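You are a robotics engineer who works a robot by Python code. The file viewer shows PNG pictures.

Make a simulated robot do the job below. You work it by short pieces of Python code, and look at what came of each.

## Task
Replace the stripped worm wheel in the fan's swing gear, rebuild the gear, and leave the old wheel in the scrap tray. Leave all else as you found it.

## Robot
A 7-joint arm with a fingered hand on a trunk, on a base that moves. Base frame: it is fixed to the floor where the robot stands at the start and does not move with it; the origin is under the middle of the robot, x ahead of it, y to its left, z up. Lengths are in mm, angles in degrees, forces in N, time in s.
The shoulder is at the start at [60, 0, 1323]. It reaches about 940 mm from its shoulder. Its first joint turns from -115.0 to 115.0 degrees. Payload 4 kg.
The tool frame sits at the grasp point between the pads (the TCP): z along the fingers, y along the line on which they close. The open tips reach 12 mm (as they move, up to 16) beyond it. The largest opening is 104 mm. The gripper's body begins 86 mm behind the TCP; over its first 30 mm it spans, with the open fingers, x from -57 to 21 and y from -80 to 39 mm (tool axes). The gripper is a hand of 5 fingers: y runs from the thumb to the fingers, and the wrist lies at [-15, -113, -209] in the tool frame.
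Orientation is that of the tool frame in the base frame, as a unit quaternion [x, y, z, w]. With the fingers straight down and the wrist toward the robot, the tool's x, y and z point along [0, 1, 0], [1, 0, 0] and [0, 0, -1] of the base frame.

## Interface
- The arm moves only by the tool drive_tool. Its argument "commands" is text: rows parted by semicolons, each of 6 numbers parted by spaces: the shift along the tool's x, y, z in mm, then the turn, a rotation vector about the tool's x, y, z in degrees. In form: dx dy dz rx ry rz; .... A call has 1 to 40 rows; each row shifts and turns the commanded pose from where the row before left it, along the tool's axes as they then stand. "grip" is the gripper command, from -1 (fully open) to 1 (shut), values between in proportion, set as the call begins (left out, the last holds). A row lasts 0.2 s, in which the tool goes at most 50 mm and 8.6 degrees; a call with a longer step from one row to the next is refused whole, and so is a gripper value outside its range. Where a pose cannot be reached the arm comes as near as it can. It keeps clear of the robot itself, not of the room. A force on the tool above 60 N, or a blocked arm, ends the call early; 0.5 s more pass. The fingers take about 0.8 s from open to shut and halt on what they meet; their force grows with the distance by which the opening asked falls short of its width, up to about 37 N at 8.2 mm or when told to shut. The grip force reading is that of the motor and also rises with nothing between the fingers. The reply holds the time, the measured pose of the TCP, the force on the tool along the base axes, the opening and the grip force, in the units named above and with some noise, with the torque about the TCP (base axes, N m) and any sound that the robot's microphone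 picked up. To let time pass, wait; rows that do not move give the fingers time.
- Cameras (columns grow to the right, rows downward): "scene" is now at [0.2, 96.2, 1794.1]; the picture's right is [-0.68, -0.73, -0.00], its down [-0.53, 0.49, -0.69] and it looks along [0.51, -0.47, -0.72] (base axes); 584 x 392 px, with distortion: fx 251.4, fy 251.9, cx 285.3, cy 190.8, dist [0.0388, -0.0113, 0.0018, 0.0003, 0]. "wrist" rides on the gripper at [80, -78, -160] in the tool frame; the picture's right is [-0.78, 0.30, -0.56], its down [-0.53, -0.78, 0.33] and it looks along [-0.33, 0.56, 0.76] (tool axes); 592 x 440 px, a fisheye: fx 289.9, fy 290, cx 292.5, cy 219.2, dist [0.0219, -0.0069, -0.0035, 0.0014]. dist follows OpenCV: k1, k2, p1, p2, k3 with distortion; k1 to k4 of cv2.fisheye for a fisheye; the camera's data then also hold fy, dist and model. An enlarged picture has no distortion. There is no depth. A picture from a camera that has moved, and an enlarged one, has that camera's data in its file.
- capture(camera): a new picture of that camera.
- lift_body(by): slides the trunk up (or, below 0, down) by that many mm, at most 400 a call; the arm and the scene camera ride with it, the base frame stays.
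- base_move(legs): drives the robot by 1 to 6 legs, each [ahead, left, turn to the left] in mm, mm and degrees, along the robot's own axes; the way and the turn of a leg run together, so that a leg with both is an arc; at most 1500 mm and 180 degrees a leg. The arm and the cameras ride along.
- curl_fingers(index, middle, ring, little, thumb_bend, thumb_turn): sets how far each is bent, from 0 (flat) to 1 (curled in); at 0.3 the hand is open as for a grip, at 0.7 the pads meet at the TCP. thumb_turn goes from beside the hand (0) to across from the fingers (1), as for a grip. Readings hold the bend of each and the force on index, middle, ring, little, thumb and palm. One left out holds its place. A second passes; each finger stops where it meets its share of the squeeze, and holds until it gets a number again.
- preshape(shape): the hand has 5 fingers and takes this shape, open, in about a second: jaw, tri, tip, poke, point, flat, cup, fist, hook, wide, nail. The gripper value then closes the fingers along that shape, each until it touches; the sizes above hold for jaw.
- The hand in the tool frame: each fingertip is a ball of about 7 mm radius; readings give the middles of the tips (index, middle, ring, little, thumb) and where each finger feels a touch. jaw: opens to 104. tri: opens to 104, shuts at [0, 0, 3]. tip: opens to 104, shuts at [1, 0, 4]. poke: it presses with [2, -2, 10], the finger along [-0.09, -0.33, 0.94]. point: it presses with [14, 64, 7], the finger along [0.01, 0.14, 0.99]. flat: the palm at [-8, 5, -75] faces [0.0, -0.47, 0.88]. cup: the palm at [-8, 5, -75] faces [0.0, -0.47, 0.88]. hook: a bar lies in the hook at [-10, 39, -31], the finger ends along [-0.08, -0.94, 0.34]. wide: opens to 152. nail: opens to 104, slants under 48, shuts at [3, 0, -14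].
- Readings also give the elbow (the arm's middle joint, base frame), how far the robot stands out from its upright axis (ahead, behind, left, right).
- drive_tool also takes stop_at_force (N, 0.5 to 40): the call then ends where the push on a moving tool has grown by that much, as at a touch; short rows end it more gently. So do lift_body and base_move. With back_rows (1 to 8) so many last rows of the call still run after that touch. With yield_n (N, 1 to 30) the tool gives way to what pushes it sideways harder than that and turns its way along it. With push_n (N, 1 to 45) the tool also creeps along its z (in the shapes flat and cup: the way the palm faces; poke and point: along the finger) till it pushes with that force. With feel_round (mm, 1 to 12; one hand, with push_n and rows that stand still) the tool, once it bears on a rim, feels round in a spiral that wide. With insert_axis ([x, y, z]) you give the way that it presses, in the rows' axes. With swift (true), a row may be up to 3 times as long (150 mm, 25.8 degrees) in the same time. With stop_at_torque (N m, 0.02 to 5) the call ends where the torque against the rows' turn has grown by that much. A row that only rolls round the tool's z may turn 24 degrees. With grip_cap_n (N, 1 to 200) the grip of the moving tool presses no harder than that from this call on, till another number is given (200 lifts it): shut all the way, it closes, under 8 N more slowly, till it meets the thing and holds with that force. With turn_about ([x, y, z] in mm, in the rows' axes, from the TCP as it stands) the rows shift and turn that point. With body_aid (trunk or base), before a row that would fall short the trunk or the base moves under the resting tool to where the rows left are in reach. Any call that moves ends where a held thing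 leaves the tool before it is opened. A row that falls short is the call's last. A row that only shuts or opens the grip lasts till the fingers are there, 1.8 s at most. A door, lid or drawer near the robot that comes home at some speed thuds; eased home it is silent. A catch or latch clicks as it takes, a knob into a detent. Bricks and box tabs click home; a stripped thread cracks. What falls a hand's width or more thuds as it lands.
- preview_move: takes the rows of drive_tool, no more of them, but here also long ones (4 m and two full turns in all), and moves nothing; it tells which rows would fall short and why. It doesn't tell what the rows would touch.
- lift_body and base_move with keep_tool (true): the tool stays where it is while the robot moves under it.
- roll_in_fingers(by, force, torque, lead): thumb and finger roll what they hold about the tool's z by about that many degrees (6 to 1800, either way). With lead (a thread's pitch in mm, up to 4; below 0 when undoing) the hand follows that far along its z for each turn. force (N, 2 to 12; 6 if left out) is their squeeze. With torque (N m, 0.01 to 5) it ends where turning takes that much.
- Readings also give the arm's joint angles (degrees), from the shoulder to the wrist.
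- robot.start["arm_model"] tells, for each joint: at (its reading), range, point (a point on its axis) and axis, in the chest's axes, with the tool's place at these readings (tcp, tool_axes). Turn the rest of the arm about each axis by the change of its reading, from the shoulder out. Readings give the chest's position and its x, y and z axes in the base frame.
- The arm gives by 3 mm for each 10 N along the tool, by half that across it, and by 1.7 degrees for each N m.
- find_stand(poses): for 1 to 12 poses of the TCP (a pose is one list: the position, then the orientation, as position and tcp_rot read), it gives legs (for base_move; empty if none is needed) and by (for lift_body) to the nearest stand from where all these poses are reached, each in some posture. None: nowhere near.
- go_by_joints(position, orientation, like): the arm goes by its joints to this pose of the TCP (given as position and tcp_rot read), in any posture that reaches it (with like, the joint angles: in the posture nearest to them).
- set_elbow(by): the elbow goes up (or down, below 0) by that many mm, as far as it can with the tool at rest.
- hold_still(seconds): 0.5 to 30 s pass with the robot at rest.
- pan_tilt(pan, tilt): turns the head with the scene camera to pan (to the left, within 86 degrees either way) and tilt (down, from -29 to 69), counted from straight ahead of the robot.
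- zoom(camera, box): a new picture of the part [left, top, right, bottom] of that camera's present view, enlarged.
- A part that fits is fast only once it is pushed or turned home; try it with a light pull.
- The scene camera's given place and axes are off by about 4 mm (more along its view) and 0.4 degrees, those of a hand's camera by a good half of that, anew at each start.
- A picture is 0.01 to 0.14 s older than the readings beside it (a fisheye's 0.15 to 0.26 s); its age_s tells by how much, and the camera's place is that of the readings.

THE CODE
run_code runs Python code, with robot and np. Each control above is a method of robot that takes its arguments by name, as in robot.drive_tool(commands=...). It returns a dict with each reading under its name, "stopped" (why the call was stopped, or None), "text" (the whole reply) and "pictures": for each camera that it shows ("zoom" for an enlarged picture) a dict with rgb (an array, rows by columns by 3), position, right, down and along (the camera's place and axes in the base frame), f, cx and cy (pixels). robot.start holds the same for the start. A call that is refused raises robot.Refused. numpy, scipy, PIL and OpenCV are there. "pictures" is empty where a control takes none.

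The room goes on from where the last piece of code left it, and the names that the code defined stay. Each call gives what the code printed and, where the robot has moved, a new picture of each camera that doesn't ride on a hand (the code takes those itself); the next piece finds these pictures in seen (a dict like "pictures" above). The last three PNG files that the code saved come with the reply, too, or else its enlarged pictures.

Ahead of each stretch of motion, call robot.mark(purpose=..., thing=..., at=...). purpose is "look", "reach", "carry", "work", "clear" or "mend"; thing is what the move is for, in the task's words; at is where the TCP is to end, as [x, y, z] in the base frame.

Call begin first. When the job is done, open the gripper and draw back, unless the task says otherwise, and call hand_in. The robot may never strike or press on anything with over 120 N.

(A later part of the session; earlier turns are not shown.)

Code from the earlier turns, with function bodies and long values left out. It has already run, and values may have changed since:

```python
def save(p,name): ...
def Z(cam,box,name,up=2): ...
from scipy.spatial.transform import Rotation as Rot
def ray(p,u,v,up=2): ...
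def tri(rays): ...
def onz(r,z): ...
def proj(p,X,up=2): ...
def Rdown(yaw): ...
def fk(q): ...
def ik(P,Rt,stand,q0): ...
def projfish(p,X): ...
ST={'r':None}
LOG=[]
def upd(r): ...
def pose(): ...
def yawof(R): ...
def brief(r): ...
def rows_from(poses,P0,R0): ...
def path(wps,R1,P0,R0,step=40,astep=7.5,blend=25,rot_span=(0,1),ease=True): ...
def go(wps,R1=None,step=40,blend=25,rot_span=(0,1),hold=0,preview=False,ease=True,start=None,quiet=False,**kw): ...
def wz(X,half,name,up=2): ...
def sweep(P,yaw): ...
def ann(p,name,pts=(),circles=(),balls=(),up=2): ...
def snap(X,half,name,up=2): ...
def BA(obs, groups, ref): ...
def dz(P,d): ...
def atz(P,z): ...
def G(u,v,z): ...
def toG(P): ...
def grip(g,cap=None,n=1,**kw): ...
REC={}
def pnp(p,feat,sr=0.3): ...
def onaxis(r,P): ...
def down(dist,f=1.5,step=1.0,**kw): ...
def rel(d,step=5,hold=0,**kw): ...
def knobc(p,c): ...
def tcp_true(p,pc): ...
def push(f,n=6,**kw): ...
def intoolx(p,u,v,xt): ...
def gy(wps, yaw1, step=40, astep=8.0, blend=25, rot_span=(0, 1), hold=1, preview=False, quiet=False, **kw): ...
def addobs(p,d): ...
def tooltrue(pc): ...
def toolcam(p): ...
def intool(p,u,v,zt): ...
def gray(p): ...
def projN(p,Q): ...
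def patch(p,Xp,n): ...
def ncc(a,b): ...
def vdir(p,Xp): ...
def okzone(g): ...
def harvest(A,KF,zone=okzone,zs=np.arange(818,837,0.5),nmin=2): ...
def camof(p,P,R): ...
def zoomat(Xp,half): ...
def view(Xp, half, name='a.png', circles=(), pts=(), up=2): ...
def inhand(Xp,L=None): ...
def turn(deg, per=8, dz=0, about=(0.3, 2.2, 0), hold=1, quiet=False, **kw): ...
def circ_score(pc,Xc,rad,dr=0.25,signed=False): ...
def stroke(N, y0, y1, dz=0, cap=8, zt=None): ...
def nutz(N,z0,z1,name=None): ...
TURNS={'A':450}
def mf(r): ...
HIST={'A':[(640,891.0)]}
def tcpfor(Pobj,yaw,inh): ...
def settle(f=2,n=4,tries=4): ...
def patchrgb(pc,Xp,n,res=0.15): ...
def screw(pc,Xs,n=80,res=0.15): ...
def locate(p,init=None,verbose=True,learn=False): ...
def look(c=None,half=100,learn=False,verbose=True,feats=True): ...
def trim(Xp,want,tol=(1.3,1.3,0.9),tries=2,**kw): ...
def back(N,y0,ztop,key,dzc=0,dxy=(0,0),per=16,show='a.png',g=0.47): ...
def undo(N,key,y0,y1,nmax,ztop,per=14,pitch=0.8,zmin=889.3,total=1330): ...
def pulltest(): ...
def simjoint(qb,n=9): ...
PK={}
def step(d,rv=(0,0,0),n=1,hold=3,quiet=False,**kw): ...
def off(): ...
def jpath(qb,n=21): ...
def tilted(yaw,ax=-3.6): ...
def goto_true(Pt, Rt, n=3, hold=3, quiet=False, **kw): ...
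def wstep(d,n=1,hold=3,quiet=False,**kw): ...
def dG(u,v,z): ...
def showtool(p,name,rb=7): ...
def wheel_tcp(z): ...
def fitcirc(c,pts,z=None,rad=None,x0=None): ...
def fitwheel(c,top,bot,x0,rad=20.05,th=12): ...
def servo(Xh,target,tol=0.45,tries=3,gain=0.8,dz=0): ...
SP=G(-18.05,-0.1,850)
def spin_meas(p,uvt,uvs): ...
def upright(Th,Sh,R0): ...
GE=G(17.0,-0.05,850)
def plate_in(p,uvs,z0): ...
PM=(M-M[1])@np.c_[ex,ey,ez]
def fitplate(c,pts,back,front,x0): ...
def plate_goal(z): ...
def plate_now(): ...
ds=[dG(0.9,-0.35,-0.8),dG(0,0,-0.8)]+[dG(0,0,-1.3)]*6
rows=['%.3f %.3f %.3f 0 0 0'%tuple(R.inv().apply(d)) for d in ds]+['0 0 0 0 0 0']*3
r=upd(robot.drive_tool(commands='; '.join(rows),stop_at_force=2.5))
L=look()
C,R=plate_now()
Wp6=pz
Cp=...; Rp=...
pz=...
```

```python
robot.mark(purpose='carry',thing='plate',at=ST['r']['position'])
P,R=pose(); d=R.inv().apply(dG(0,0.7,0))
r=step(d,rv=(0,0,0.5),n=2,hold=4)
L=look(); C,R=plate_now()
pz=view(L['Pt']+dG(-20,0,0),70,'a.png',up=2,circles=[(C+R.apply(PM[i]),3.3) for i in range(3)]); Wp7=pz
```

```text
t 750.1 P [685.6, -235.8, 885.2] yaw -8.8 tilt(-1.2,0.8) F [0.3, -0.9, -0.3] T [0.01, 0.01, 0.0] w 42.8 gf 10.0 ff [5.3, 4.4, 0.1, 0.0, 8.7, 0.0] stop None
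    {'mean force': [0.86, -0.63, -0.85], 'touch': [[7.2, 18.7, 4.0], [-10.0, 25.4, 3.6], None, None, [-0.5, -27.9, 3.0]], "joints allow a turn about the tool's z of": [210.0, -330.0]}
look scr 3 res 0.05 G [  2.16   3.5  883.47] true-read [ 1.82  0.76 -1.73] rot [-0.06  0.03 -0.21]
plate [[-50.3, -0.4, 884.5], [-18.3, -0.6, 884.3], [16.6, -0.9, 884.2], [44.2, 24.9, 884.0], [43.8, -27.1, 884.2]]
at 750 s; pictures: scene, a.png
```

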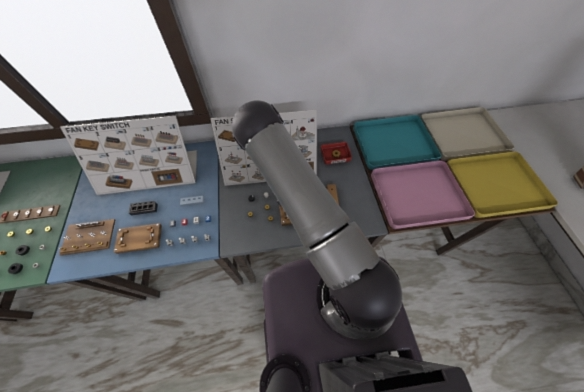

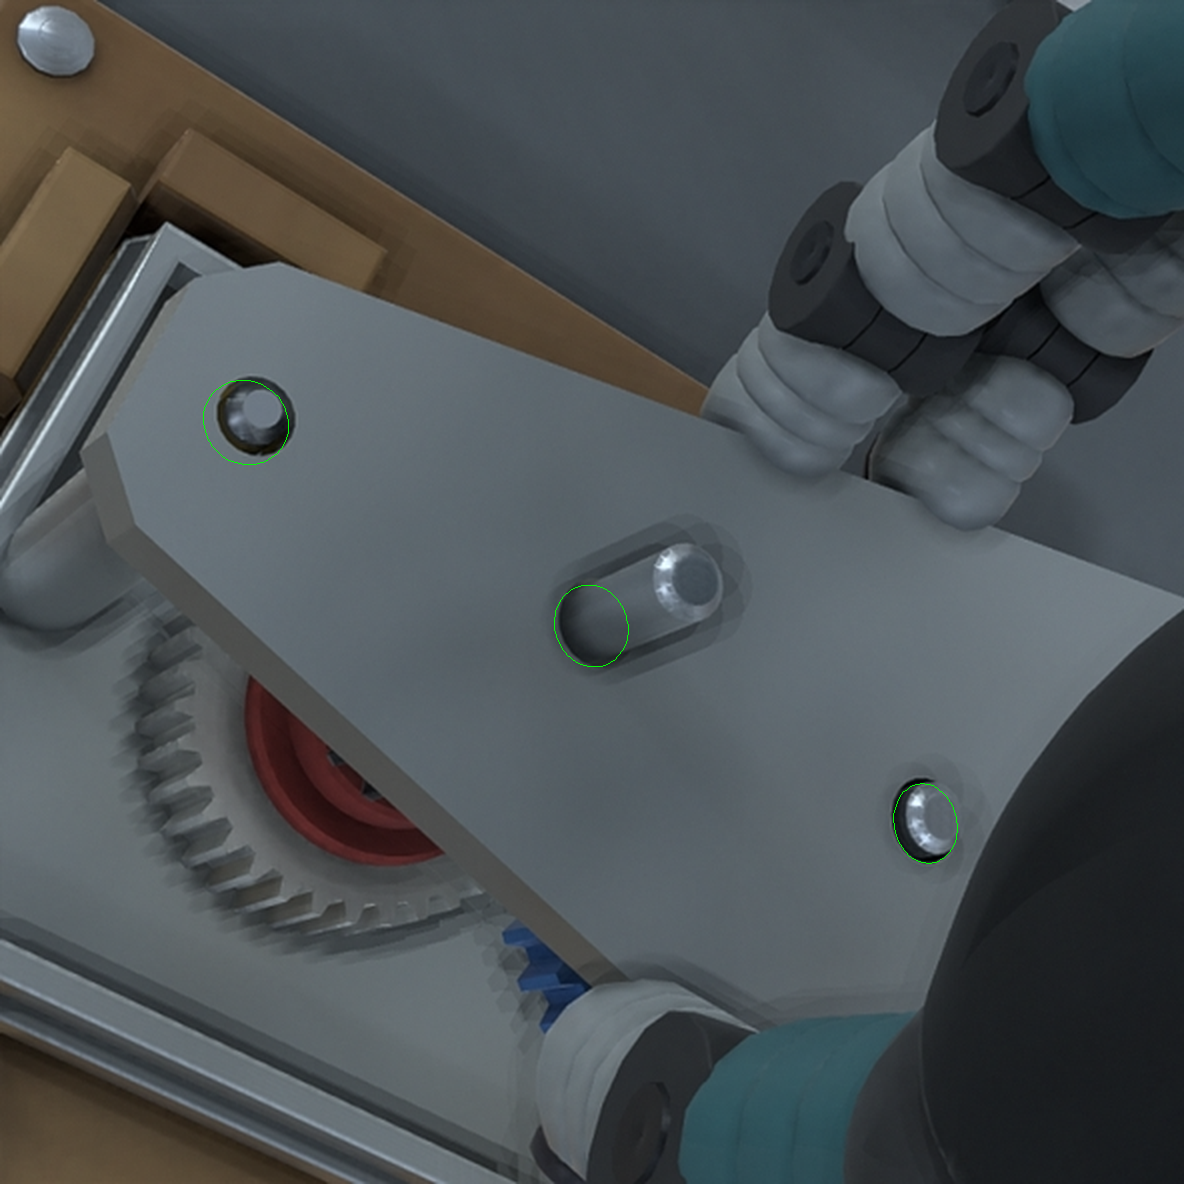

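```python
P,R=pose()
ds=[dG(0.3,0.6,-1.0)]+[dG(0,0,-1.3)]*4
rows=['%.3f %.3f %.3f 0 0 0'%tuple(R.inv().apply(d)) for d in ds]
r=upd(robot.drive_tool(commands='; '.join(rows),stop_at_force=3)); brief(r)
r=push(2.5,n=6)
L=look(); C,R=plate_now()
pz=view(L['Pt']+dG(-20,0,0),70,'a.png',up=2,circles=[(G(-49.9,-0.1,876.2),3.1),(atz(SP,876.2),3.3),(atz(GE,876.2),3.3)]); Wp8=pz
```

```text
t 751.5 P [687.2, -236.4, 878.4] yaw -8.8 tilt(-1.2,0.8) F [0.3, -0.3, -0.8] T [0.03, -0.05, 0.01] w 42.8 gf 10.1 ff [4.9, 4.3, 0.0, 0.0, 9.4, 0.1] stop None
    {'touch': [[7.9, 20.6, 4.7], [-9.8, 24.1, 3.9], None, None, [0.6, -27.6, 3.4]], "joints allow a turn about the tool's z of": [210.0, -330.0]}
t 753.0 P [686.6, -236.6, 876.6] yaw -8.8 tilt(-1.0,0.8) F [-0.3, 0.0, 2.4] T [-0.02, -0.07, -0.03] w 42.9 gf 9.7 ff [5.0, 4.8, 0.0, 0.0, 9.7, 0.0] stop None
    {'mean force': [-0.33, 0.5, 0.32], 'touch': [[7.9, 19.8, 4.8], [-9.5, 24.2, 4.3], None, None, [0.1, -29.3, 2.4]], "joints allow a turn about the tool's z of": [210.0, -330.0]}
look scr 3 res 0.05 G [  3.21   4.59 875.68] true-read [ 1.75  0.37 -0.92] rot [-0.1   0.08 -0.21]
plate [[-49.2, 0.7, 876.6], [-17.3, 0.5, 876.5], [17.7, 0.2, 876.4], [45.3, 26.0, 876.2], [44.8, -26.0, 876.4]]
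at 753 s; pictures: scene, a.png
```

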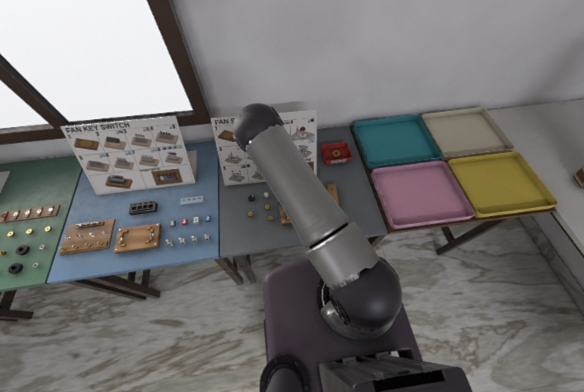

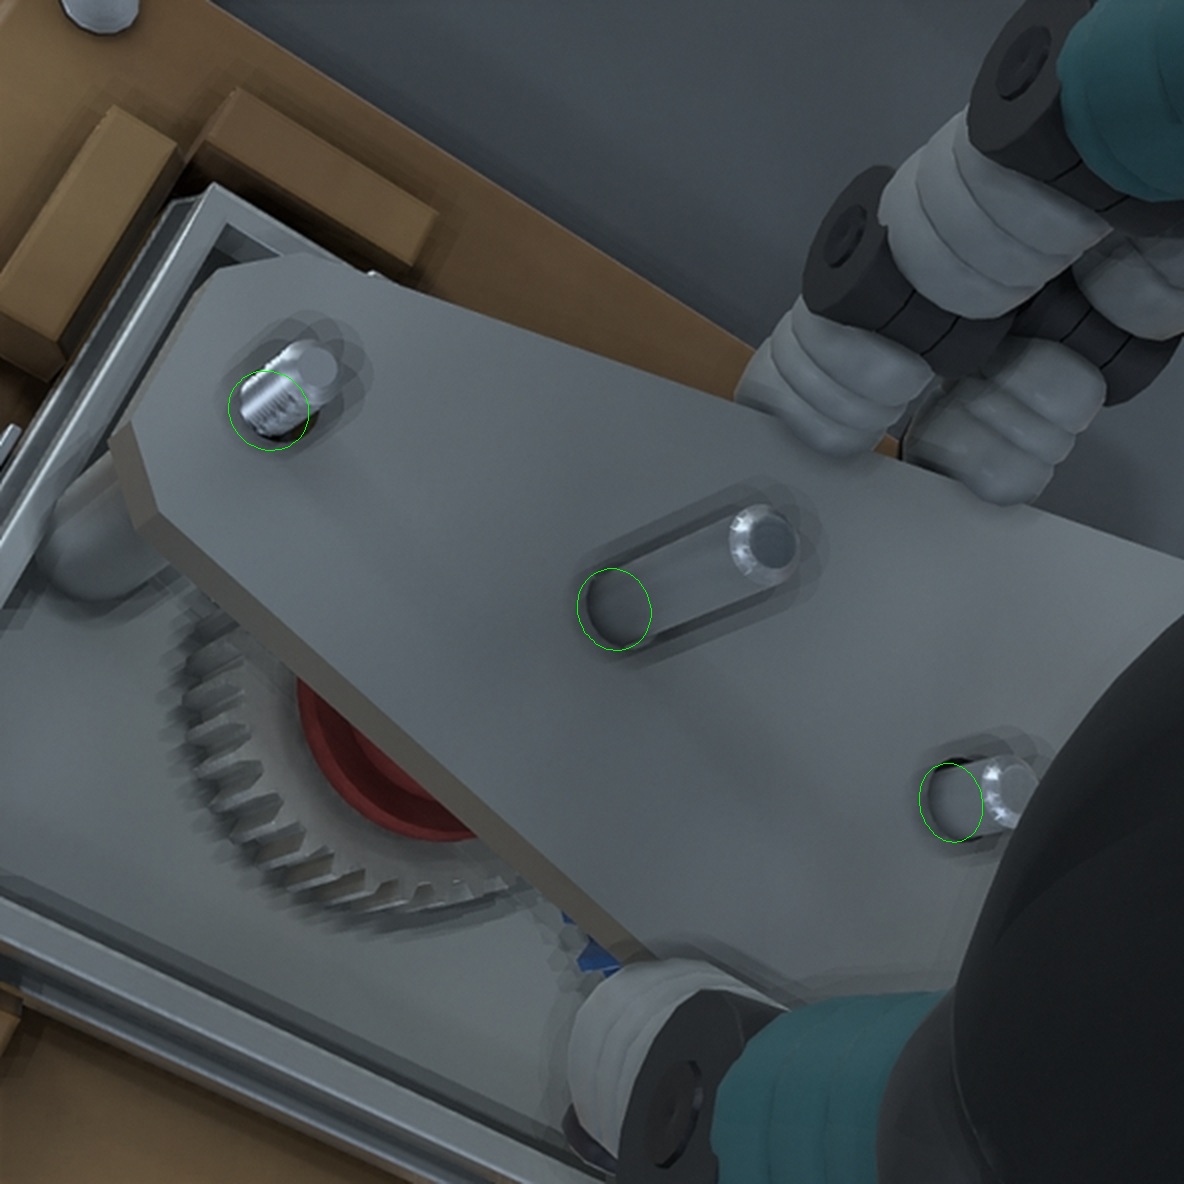

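```python
robot.mark(purpose='clear',thing='plate',at=list(atz(pose()[0],925)))
r=upd(robot.drive_tool(commands='0 0 -0.5 0 0 0; 0 0 0 0 0 0',grip=-0.3))
P,R=pose()
r=gy([atz(P,922),atz(P+dG(-45,0,0),930)],-8.6,blend=14,hold=3,step=22)
L=look()
NA=G(-49.9,-0.1,0); NB=G(44.3,-26.1,0); NC=G(44.3,26,0)
pz=view(G(-5,0,876),100,'a.png',up=2,circles=[(atz(N,876.2),3.1) for N in (NA,NB,NC,SP,GE)]); Wp9=pz
pz=view(G(-165,20,815),100,'b.png',up=2,circles=[(PK[k],9.5) for k in ('nutA','nutB','nutC')]); Wnuts=pz
```

```text
t 756.1 P [693.8, -190.4, 928.3] yaw -9.1 tilt(0.1,-0.1) F [0.2, -0.1, -0.6] T [0.0, 0.0, 0.02] w 68.7 gf 0.1 ff [0.0, 0.0, 0.0, 0.0, 0.0, 0.0] stop None
    {'mean force': [-0.3, -0.18, -0.14], "joints allow a turn about the tool's z of": [210.0, -340.0]}
look scr 3 res 0.02 G [-41.93   3.68 928.11] true-read [ 0.34 -1.06 -0.19] rot [-0.13  0.06  0.06]
at 756 s; pictures: scene, a.png, b.png
```

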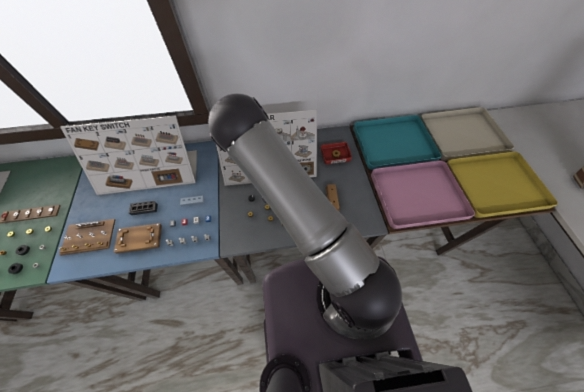

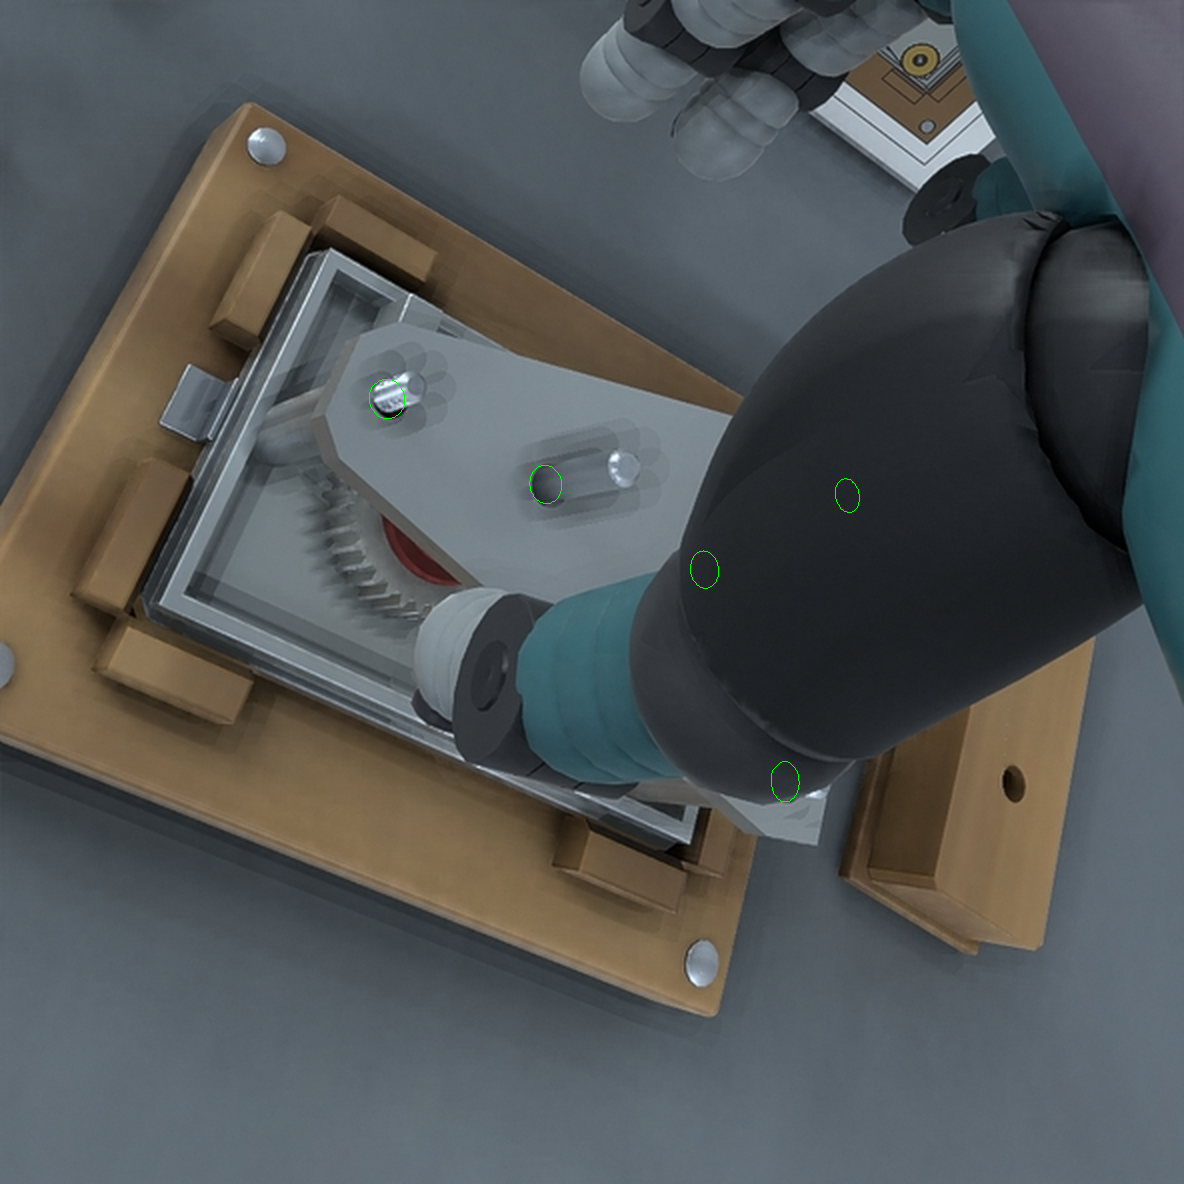

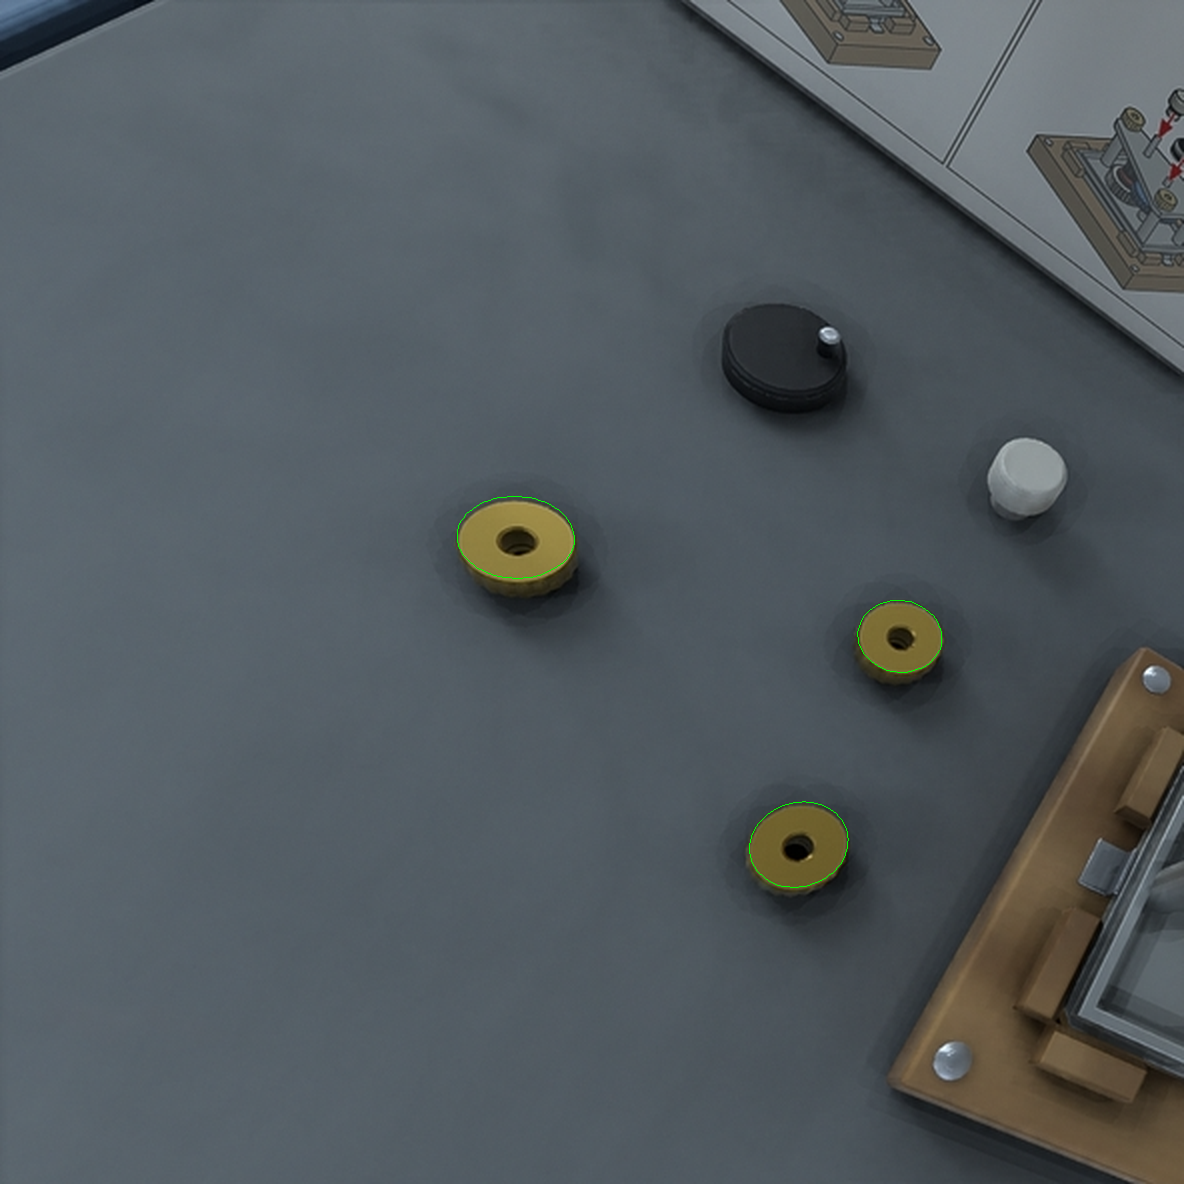

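```python
for k,v in HIST.items(): print(k,[(a,round(float(b),1)) for a,b in v])
print(TURNS)
for k in REC:
    if 'nut' in k and 'pic' not in k:
        v=REC[k]; print(k,[x for x in v if isinstance(x,(np.ndarray,float,int))] if isinstance(v,tuple) else type(v))
for r in LOG:
    if 440<r['t']<502: print(r['t'],toG(np.array(r['position'])).round(1),round(yawof(Rot.from_quat(r['tcp_rot']))),r['joint angles'],r['width'],r.get('mean force'),r['wrist_torque'][2],r.get('heard',''))
```

```text
A [(640, 891.0), (735, 891.1), (830, 891.3), (925, 891.5), (1020, 891.7), (1115, 892.0), (1210, 892.1), (1305, 892.2), (1400, 892.6), (1495, 892.3)]
B [(150, 889.1), (310, 889.4), (470, 889.9), (630, 890.1), (790, 890.5), (950, 890.9), (1110, 891.2), (1270, 891.7), (1430, 892.0)]
C [(173, 889.8), (346, 889.7), (519, 890.2), (692, 890.9), (865, 891.1), (1038, 892.0), (1211, 891.7), (1384, 892.1)]
{'A': 1590, 'B': 1590, 'C': 1557}
nutA_seat [array([ 691.6, -182.5,  887.8])]
nutA_park [array([718.2, -26.7, 811.9])]
nutB_park [array([ 675.4, -103.5,  811.5])]
nutC_park [array([ 730.5, -104.1,  810.8])]
440.7 [ 47.8  28.7 889.5] 103 [9.1, 76.3, -8.1, 76.2, -135.4, -60.8, 21.9] 11.4 [-1.6, 3.12, 1.53] -0.02 
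443.3 [ 47.8  28.2 889.6] 103 [8.9, 76.3, -8.3, 76.4, -135.1, -60.7, 21.6] 29.0 [0.14, 0.72, 0.09] 0.01 
446.4 [ 43.1  23.7 888.3] -70 [-13.7, 69.5, -2.8, 104.0, 82.6, -33.0, -10.4] 29.0 None 0.02 
447.0 [ 43.5  25.9 889.1] -70 [-13.6, 69.3, -2.7, 103.8, 83.2, -33.1, -11.2] 29.0 None 0.0 
448.5 [ 41.9  26.2 888.9] -70 [-13.6, 69.2, -2.7, 103.8, 83.2, -33.1, -11.2] 16.8 [0.6, -0.69, 0.17] 0.0 
451.9 [ 50.   24.8 891. ] 103 [9.2, 76.3, -7.9, 76.3, -135.9, -60.6, 22.1] 12.4 [-6.03, -2.54, 1.07] -0.02 
453.8 [ 48.9  25.1 889.9] 103 [9.2, 76.2, -8.1, 76.5, -135.8, -60.7, 21.9] 28.0 [-0.48, -0.09, -0.09] 0.0 
457.6 [ 43.4  25.4 891.4] -70 [-12.8, 69.2, -2.1, 103.9, 82.6, -33.8, -11.1] 28.2 None 0.02 
458.9 [ 44.9  26.1 891.6] -70 [-12.8, 69.2, -2.1, 103.9, 82.5, -33.7, -11.1] 12.4 [0.08, -0.56, 0.27] -0.01 
462.3 [ 48.2  26.5 891.3] 103 [9.7, 76.0, -7.1, 76.3, -136.8, -60.5, 22.6] 13.5 [-2.26, 3.18, 1.24] -0.02 
464.8 [ 47.9  25.5 891. ] 103 [9.4, 76.0, -7.3, 76.4, -136.5, -60.5, 22.5] 28.6 [-0.09, 0.95, 0.21] 0.01 
468.6 [ 43.7  24.6 890.3] -70 [-12.1, 69.3, -1.2, 103.8, 82.2, -34.5, -11.4] 28.6 None -0.01 
470.3 [ 45.3  25.7 890.1] -70 [-12.1, 69.3, -1.2, 103.8, 82.2, -34.5, -11.4] 13.8 [0.09, -0.98, 0.19] -0.01 
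473.7 [ 48.6  28.5 890.1] 103 [8.1, 76.4, -9.3, 76.1, -134.1, -61.5, 21.3] 12.8 [-2.44, 0.82, 2.15] -0.04 
475.8 [ 46.7  28.1 890.4] 103 [8.0, 76.3, -9.4, 76.4, -133.9, -61.2, 21.1] 28.5 [-0.71, 0.23, 0.27] 0.01 
478.8 [ 43.6  23.7 889. ] -70 [-12.3, 69.5, -1.4, 104.0, 81.2, -34.3, -10.2] 28.4 None 0.0 
480.5 [ 44.   24.2 888.9] -70 [-12.3, 69.5, -1.4, 104.0, 81.2, -34.3, -10.1] 15.4 [-0.09, -1.02, 0.14] -0.02 
483.8 [ 48.1  26.7 889.3] 103 [8.1, 76.4, -9.6, 76.4, -133.6, -61.2, 20.8] 15.1 [-2.07, 0.59, 0.54] -0.04 
485.3 [ 48.1  27.6 890. ] 103 [8.0, 76.4, -9.7, 76.3, -133.6, -61.3, 20.8] 26.9 [-0.71, 0.17, -0.32] -0.02 
489.0 [ 44.5  24.4 890.8] -70 [-11.9, 69.4, -0.9, 103.8, 82.1, -34.8, -11.4] 26.9 None 0.0 
490.3 [ 44.8  24.7 890.9] -70 [-11.9, 69.4, -0.9, 103.8, 82.0, -34.8, -11.3] 12.8 [0.17, -0.28, 0.45] 0.0 
493.6 [ 48.6  26.9 889.8] 103 [8.6, 76.4, -8.9, 76.3, -134.5, -61.0, 21.0] 14.0 [-1.69, 0.79, 2.29] 0.0 
494.8 [ 48.4  27.2 893.7] 103 [8.3, 75.9, -9.1, 76.5, -134.5, -61.3, 21.2] 14.6 [-1.93, 0.72, -1.18] 0.02 
500.7 [-134.4   25.6  815.9] -8 [-26.2, 81.3, -2.4, 98.8, 22.3, -36.1, 3.8] 14.3 None 0.0
at 756 s; pictures: none, as the robot has not moved
```

```python
last=-9
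for r in LOG:
    if 80<r['t']<440 and (r['t']-last>9 or 'heard' in r):
        last=r['t']; print(r['t'],toG(np.array(r['position'])).round(0),round(yawof(Rot.from_quat(r['tcp_rot']))),r['joint angles'],r['width'],r['chest position'][2],r['elbow'][2],r.get('heard',''))
print(ST['r']['joint angles'],ST['r']['chest position'],ST['r']['elbow'])
```

```text
80.9 [-197.   86.  870.] -9 [-11.5, 76.7, 20.6, 91.5, 46.1, -36.7, -39.6] 92.6 1319.5 1401.0 
110.1 [-39.  -7. 889.] 129 [35.0, 93.6, 55.7, 79.1, -46.7, 65.8, -113.9] 1.5 1319.7 1296.3 
121.1 [-52.  -1. 919.] -50 [7.0, 71.8, 32.6, 112.6, 61.0, -63.0, -22.6] 31.2 1319.0 1427.5 
130.4 [-50.  -2. 891.] -45 [7.6, 75.6, 30.1, 112.2, 52.4, -61.6, -21.3] 14.6 1318.2 1404.1 
140.7 [-50.  -2. 891.] -45 [6.2, 74.6, 28.5, 112.1, 53.2, -59.8, -20.4] 15.2 1318.8 1411.3 
151.7 [-46.  -1. 889.] 45 [33.2, 75.2, 29.1, 108.2, -46.4, -12.1, -34.3] 13.4 1319.2 1408.3 
161.5 [-46.  -1. 891.] 45 [33.3, 75.1, 29.2, 108.1, -48.7, -11.8, -32.2] 32.6 1318.4 1411.1 
170.8 [-46.  -2. 892.] 45 [32.8, 74.4, 28.9, 108.4, -48.0, -12.1, -32.1] 33.4 1317.6 1410.4 
179.9 [-46.  -1. 894.] 50 [37.7, 77.3, 34.2, 106.7, -58.9, -4.9, -29.5] 28.7 1319.4 1397.9 
190.2 [-45.  -2. 899.] 50 [38.1, 76.6, 34.5, 107.2, -61.7, -4.7, -26.6] 28.9 1318.3 1397.4 
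201.0 [-49.  -2. 890.] -45 [-3.8, 70.8, 18.9, 112.1, 56.1, -52.1, -13.1] 28.0 1317.7 1433.7 
210.5 [-50.  -3. 891.] -45 [-7.0, 69.8, 15.6, 112.1, 56.7, -49.2, -10.9] 27.7 1318.4 1441.7 
220.0 [-49.  -1. 891.] -45 [-8.1, 69.4, 14.5, 112.2, 57.0, -48.3, -10.0] 29.9 1319.3 1441.0 
229.2 [-49.  -4. 891.] -45 [-10.8, 68.7, 11.8, 112.2, 57.8, -46.3, -8.5] 28.1 1316.8 1443.4 
238.8 [-50.  -2. 890.] -45 [-13.5, 68.2, 9.2, 112.2, 58.1, -44.3, -6.4] 14.1 1316.2 1446.6 
249.3 [-46.  -2. 891.] 50 [14.7, 68.7, 9.1, 106.5, -73.9, -27.8, 4.1] 12.2 1316.8 1444.6 
259.6 [-50.  -2. 891.] -45 [-19.5, 67.8, 2.9, 112.2, 57.9, -39.0, -1.5] 27.6 1317.1 1450.1 
269.1 [-51.  -2. 891.] -45 [-22.7, 67.5, 0.0, 112.2, 58.6, -36.8, 0.4] 16.6 1315.2 1449.2 
279.4 [-208.    4.  812.] -9 [-37.9, 81.1, -1.9, 96.3, 37.1, -34.2, 0.4] 15.2 1317.2 1371.2 
289.5 [ 43. -26. 887.] -80 [-26.6, 69.3, -13.1, 110.0, 97.0, -24.7, -4.5] 14.1 1315.7 1439.4 
300.4 [ 41. -27. 889.] -70 [-33.0, 71.3, -19.8, 113.1, 75.7, -18.7, 13.0] 27.1 1318.8 1428.7 
309.7 [ 43. -27. 890.] -70 [-32.9, 71.1, -19.7, 113.4, 75.6, -19.2, 12.7] 27.6 1317.0 1430.6 
319.2 [ 43. -27. 890.] -70 [-32.0, 70.5, -19.0, 113.5, 75.3, -19.6, 12.4] 27.5 1316.3 1431.1 
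328.5 [ 44. -27. 890.] -71 [-32.2, 70.8, -19.0, 113.3, 76.5, -19.7, 11.6] 29.9 1317.3 1432.2 
338.0 [ 43. -27. 890.] -70 [-31.6, 70.6, -18.5, 113.2, 76.9, -20.0, 10.6] 28.0 1317.3 1433.5 
348.1 [ 42. -29. 890.] -70 [-30.8, 70.5, -17.7, 113.3, 75.7, -20.9, 11.3] 26.7 1316.7 1433.0 
357.4 [ 43. -27. 890.] -70 [-30.2, 70.5, -17.1, 113.2, 75.6, -21.6, 11.1] 28.5 1319.2 1437.1 
366.9 [ 43. -28. 890.] -70 [-30.1, 70.4, -16.8, 113.4, 75.6, -22.0, 11.1] 29.4 1317.7 1437.2 
378.8 [ 43. -28. 890.] -70 [-29.7, 69.8, -16.7, 113.5, 76.0, -21.9, 10.2] 28.6 1315.6 1435.8 
391.0 [-127.  -29.  816.] -9 [-35.1, 81.2, -7.4, 107.9, 19.9, -41.7, 17.0] 14.5 1315.9 1368.2 
400.7 [ 44.  25. 965.] -70 [-58.1, 79.5, -56.0, 111.5, 72.8, 19.1, 26.7] 29.4 1313.7 1378.6 
411.0 [ 48.  26. 890.] 103 [10.7, 76.0, -6.0, 76.3, -137.6, -59.9, 22.7] 13.4 1323.9 1409.0 
420.7 [ 48.  25. 889.] 103 [8.3, 76.0, -9.2, 76.6, -134.5, -61.1, 21.3] 13.4 1321.8 1407.1 
430.4 [ 48.  26. 889.] 103 [9.9, 76.4, -7.0, 76.2, -136.5, -60.2, 22.2] 14.5 1325.4 1409.9 
[-33.3, 66.1, -23.4, 120.3, -5.9, -38.5, 35.7] [222.8, -181.7, 1322.0] [571.0, -57.8, 1467.0]
at 756 s; pictures: none, as the robot has not moved
```

```python
def nutfind(guess,name=None,rng=4,zs=(0,),cam=None,half=40):
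    # centre of a nut's top face (level), searched round a guess; pose: as read, or from the last look
    P,R=pose(); p=zoomat(guess,half); gray(p)
    Pc,Rc=(P,R) if cam is None else (cam['Pt'],cam['Rt']); pc=camof(p,Pc,Rc)
    def sc(c): return circ_score(pc,c,3.6,0.12)+circ_score(pc,c,9.35,0.2)
    def sc2(c): return circ_score(pc,c,3.6,0.4)+circ_score(pc,c,9.35,0.5)
    g=np.array(guess,float); best=max(((sc2(g+[a,b,0]),a,b) for a in np.arange(-rng,rng+.1,0.5) for b in np.arange(-rng,rng+.1,0.5)))
    g=g+[best[1],best[2],0]; best=max(((sc(g+[a,b,0]),a,b) for a in np.arange(-0.6,0.61,0.15) for b in np.arange(-0.6,0.61,0.15)))
    g=g+[best[1],best[2],0]
    if name: ann(pc,name,circles=[(g,3.6),(g,9.35)],up=1)
    return g,Rc.inv().apply(g-Pc),best[0]
def nut_approach(key,via=None):
    Pk=REC[key+'_park'][0]; P,R=pose(); Ph=atz(Pk,832)
    robot.mark(purpose='reach',thing='thumb nut',at=list(atz(Pk,812)))
    wps=(via or [])+[atz(Ph,max(P[2],925)),Ph]
    r=gy(wps,-8.6,ax=-1.5,blend=40,hold=3,grip=0.4,rot_span=(0.1,0.85))
    P,R=pose(); g,e,s=nutfind(atz(PK[key]-[1.3,0,0],813.3),'a.png'); print('nut',toG(g),'in hand',e,s); return g
g=nut_approach('nutC')
```

```text
t 758.0 P [728.7, -106.8, 832.5] yaw -8.0 tilt(1.8,-0.1) F [-0.2, -0.4, 0.0] T [-0.02, -0.02, -0.01] w 29.3 gf 0.1 ff [0.0, 0.0, 0.0, 0.0, 0.0, 0.0] stop None
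    {'mean force': [0.23, -0.17, -0.3], "joints allow a turn about the tool's z of": [50.0, -360.0]}
nut [-135.5    29.41  813.3 ] in hand [ 4.64  3.56 19.33] 7.842775
at 758 s; pictures: scene, a.png
```

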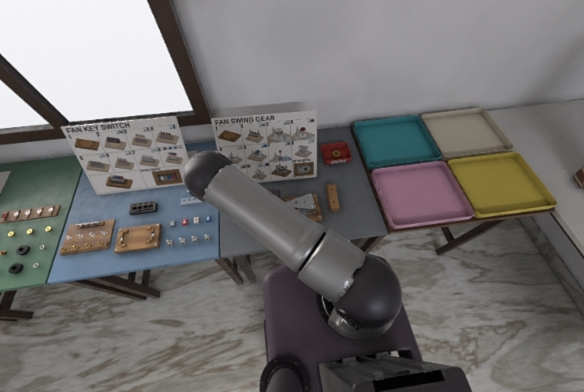

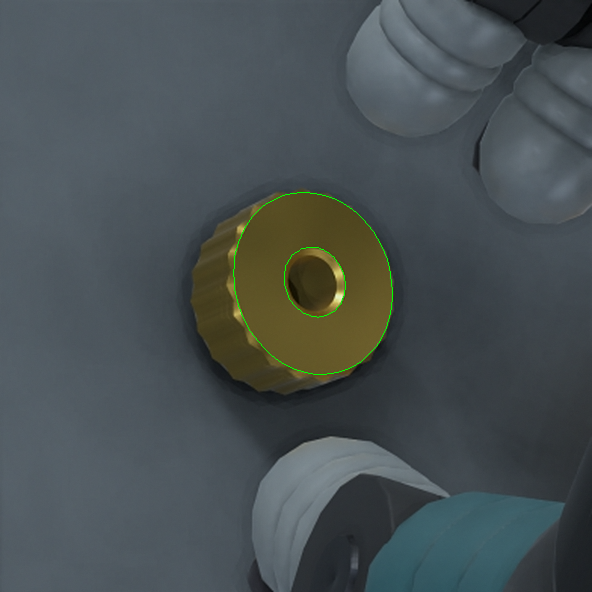

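```python
def nut_grip(g):
    Rn=tilted(-8.6,-1.5); Pn=g-Rn.apply([0.3,0.8,-0.6])
    r=go([Pn+[0,0,6],Pn],Rn,step=7,hold=2,quiet=True)
    g2,e,s=nutfind(g,rng=3); print('before grip',e,round(s,1),ST['r']['position'],ST['r'].get('touch'))
    d=np.array([e[0]-0.3,e[1]-0.8,0]); d=d*0.8 if np.linalg.norm(d)>1.2 else d*0
    robot.mark(purpose='work',thing='thumb nut',at=ST['r']['position'])
    r=upd(robot.drive_tool(commands='%.2f %.2f 0 0 0 0; 0 0 0 0 0 0'%(d[0],d[1]),grip=1,grip_cap_n=7)); brief(r)
    P,R=pose(); g3,e,s=nutfind(P+R.apply([0.3,0.8,e[2]]),'a.png',rng=3); print('held',e,round(s,1)); return e
NH=nut_grip(g)
```

```text
before grip [-1.    1.92  1.24] 9.2 [733.2, -102.1, 814.5] None
t 760.4 P [735.0, -102.3, 814.2] yaw -8.9 tilt(1.4,-0.2) F [0.5, 0.8, -0.3] T [0.01, 0.01, 0.02] w 10.6 gf 4.3 ff [1.2, 0.2, 0.0, 0.0, 1.1, 0.1] stop None
    {'touch': [[5.1, 3.2, 4.9], None, None, None, [1.2, -11.6, 4.3]], "joints allow a turn about the tool's z of": [40.0, -230.0]}
held [-1.09 -0.65  1.21] 8.4
at 760 s; pictures: scene, a.png
```

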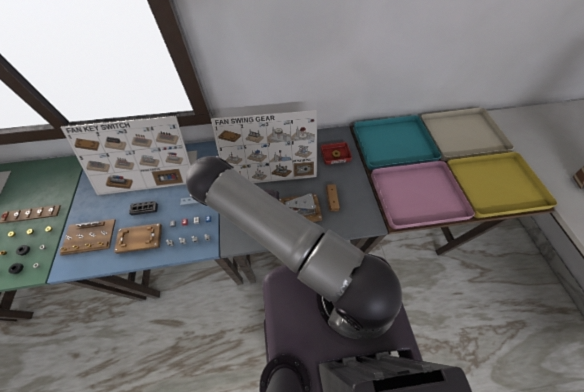

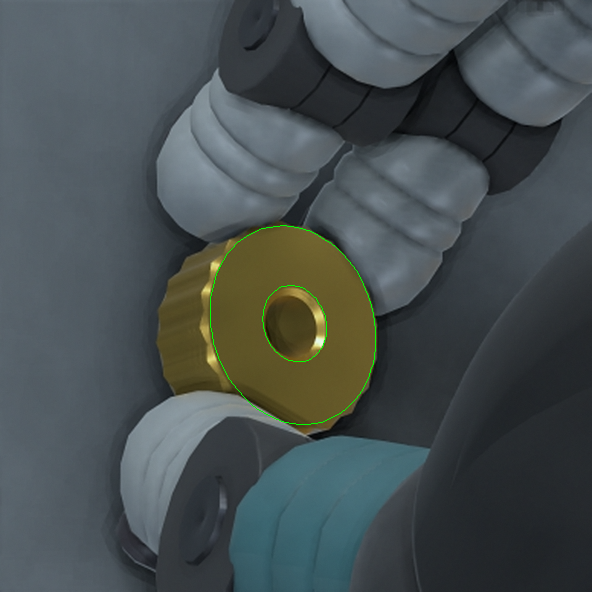

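```python
r=step([0,0,0],hold=2)
robot.mark(purpose='carry',thing='thumb nut',at=list(np.array(ST['r']['position'])+[0,0,10]))
r=wstep([0,0,10],n=2,hold=3); print(r['fingertips'])
P,R=pose()
for z in (-2,-1,0,1,2):
    g3,e,s=nutfind(P+R.apply([-0.5-0.55*(z-1),-0.5+0.5*(z-1),z]),None,rng=2); print(e,round(s,2))
pz=zoomat(P,30); pz['c']=camof(pz,P,R); ann(pz['c'],'a.png')
```

```text
t 761.3 P [734.9, -102.4, 814.0] yaw -8.8 tilt(1.3,-0.3) F [-0.6, -0.5, -0.7] T [0.0, -0.01, -0.03] w 10.7 gf 4.8 ff [2.2, 3.4, 0.1, 0.0, 5.4, 0.0] stop None
    {'mean force': [0.12, 0.05, 0.22], 'touch': [[5.5, 5.6, 4.0], [-5.1, 7.7, 3.8], None, None, [0.2, -9.7, 3.1]], "joints allow a turn about the tool's z of": [40.0, -230.0]}
t 762.4 P [734.8, -103.0, 823.2] yaw -8.8 tilt(1.2,-0.2) F [0.7, -0.4, -0.2] T [0.05, 0.01, -0.01] w 10.6 gf 4.8 ff [1.9, 3.2, 0.0, 0.0, 5.2, 0.0] stop None
    {'mean force': [-0.05, -0.35, -0.05], 'touch': [[5.7, 4.2, 3.8], [-6.0, 8.5, 4.8], None, None, [-0.2, -10.1, 3.1]], "joints allow a turn about the tool's z of": [50.0, -360.0]}
[[8.7, 9.7, 3.3], [-9.1, 11.9, 3.6], [-25.1, -6.6, -63.7], [-36.2, -6.9, -69.0], [0.0, -15.9, 2.8]]
[ 0.59 -2.37 -2.01] 7.26
[ 0.   -1.76 -1.01] 6.96
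[-0.55 -1.26 -0.01] 7.32
[-1.25 -0.74  0.99] 7.33
[-1.74 -0.2   2.  ] 8.13
at 762 s; pictures: scene, a.png
```

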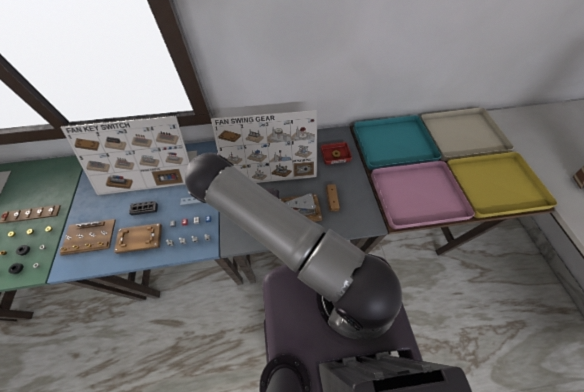

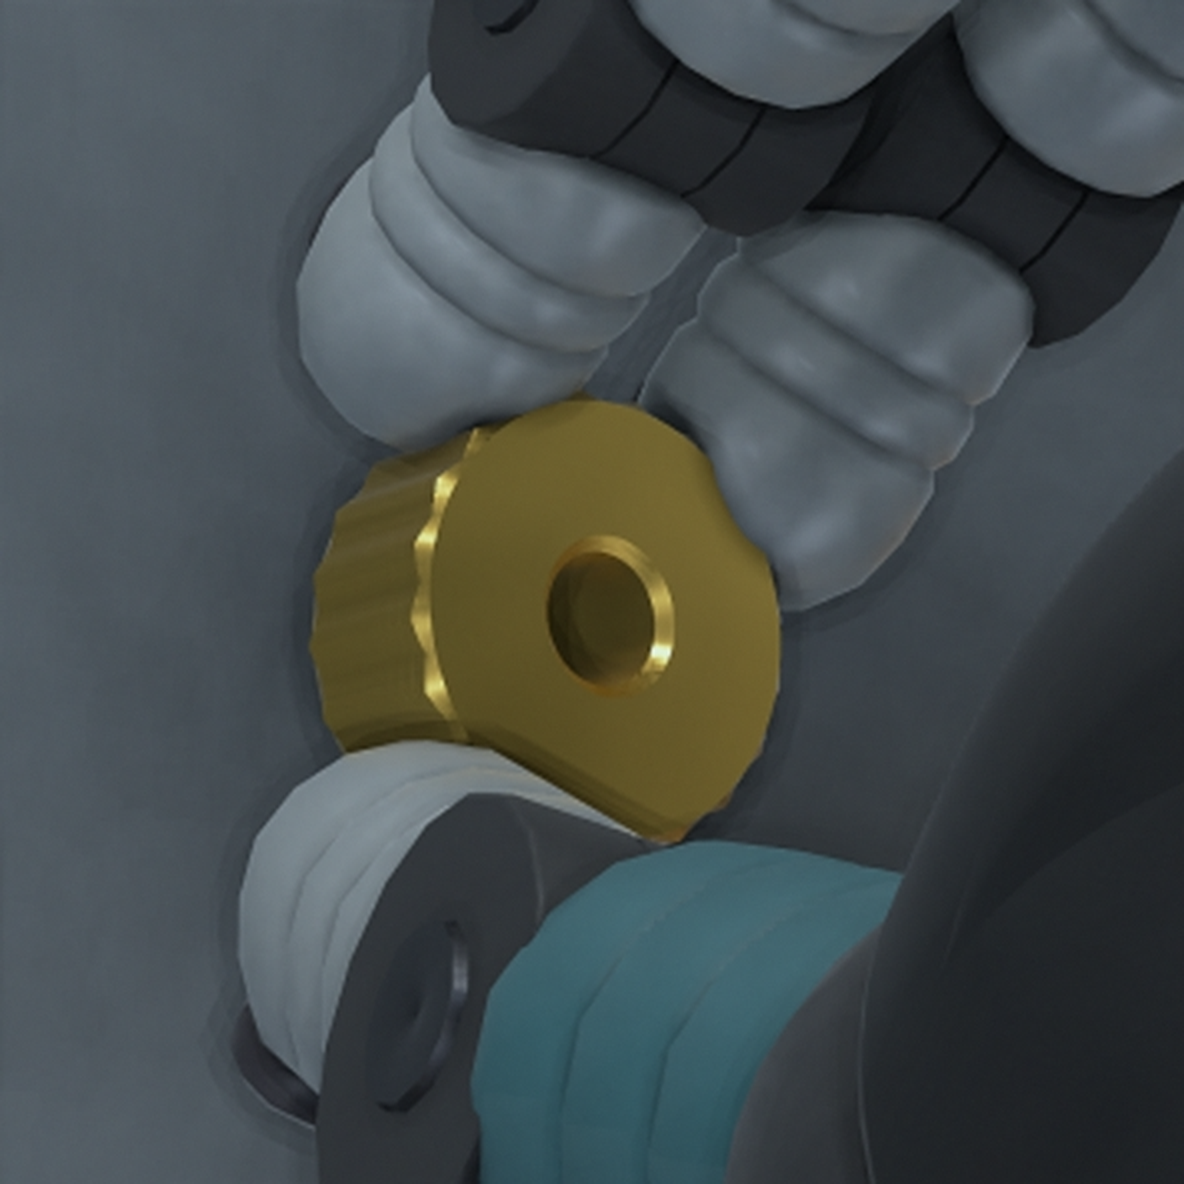

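```python
NH=np.array([-1.2,-0.75,1.0])
def nut_carry(N,yaw,NH):
    P,R=pose(); Rn=tilted(yaw,-1.3); Ph=atz(N,904.5)-Rn.apply(NH)-[1.5,1.5 if yaw>60 else 0.5,-0.5]
    robot.mark(purpose='carry',thing='thumb nut',at=list(atz(Ph,893)))
    r=gy([atz(P,932),atz(Ph,932),Ph],yaw,ax=-1.3,blend=25,hold=3,step=34,rot_span=(0.1,0.9)); print(r['joint angles'])
    L=look(); g,e,s=nutfind(L['Pt']+L['Rt'].apply(NH),'a.png',rng=2,cam=L,half=50); print('nut',toG(g),e,round(s,1)); return e
NH=nut_carry(NC,100,NH)
L=ST['L']; pz=view(atz(NC,895),40,'b.png',up=2,circles=[(atz(NC,886.5),1.6),(atz(NC,876.2),3.1)]); Wnc0=pz
```

```text
t 767.8 P [699.6, -279.7, 907.8] yaw 100.0 tilt(-0.2,1.1) F [-0.6, 0.9, -0.7] T [0.02, -0.01, -0.05] w 10.3 gf 7.1 ff [2.6, 5.2, 0.0, 0.0, 7.0, 0.1] stop None
    {'mean force': [0.28, 0.06, -0.41], 'touch': [[6.1, 6.0, 4.0], [-5.9, 8.1, 4.3], None, None, [0.0, -10.1, 2.8]], "joints allow a turn about the tool's z of": [320.0, -220.0]}
[-9.1, 80.6, -36.2, 79.7, -106.2, -77.9, 11.8]
look scr 3 res 0.03 G [ 41.94  23.92 906.31] true-read [ 2.12  2.3  -1.49] rot [ 0.06 -0.08  0.03]
nut [ 42.34  24.65 905.3 ] [-0.56 -0.64  1.  ] 7.0
at 768 s; pictures: scene, a.png, b.png
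```

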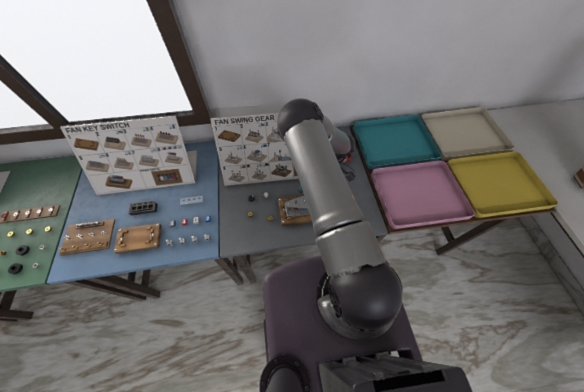

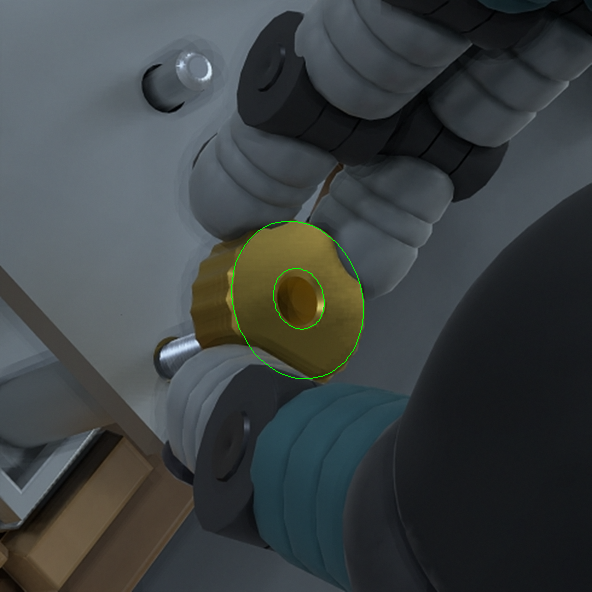

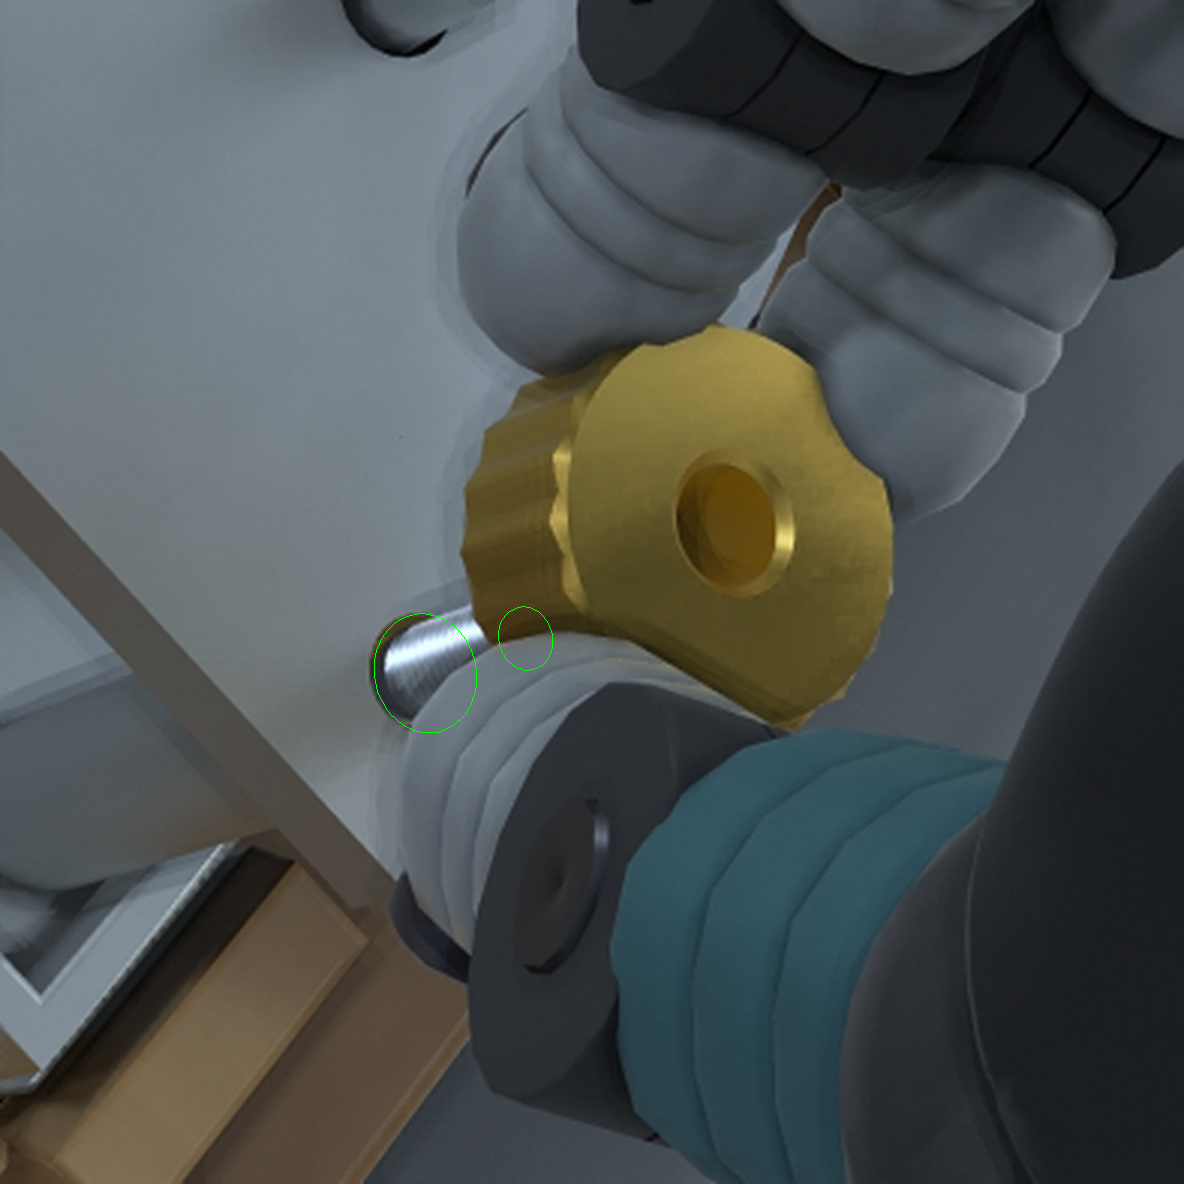

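```python
NH=np.array([-0.8,-0.55,1.3])
def nut_over(N,NH,z=901.5):
    L=ST['L']; cur=L['Pt']+L['Rt'].apply(NH); wstep(atz(N,z)-cur,n=2,hold=3,quiet=True)
    L=look(verbose=False); cur=L['Pt']+L['Rt'].apply(NH); print('nut at',toG(cur),'err',toG(cur)[:2]-toG(N)[:2]); return cur
cur=nut_over(NC,NH)
pz=view(atz(NC,895),40,'b.png',up=1,circles=[(cur,3.6),(cur,9.35),(atz(NC,876.2),2.5)])
```

```text
nut at [ 44.35  26.97 901.03] err [0.05 0.97]
at 769 s; pictures: scene, b.png
```

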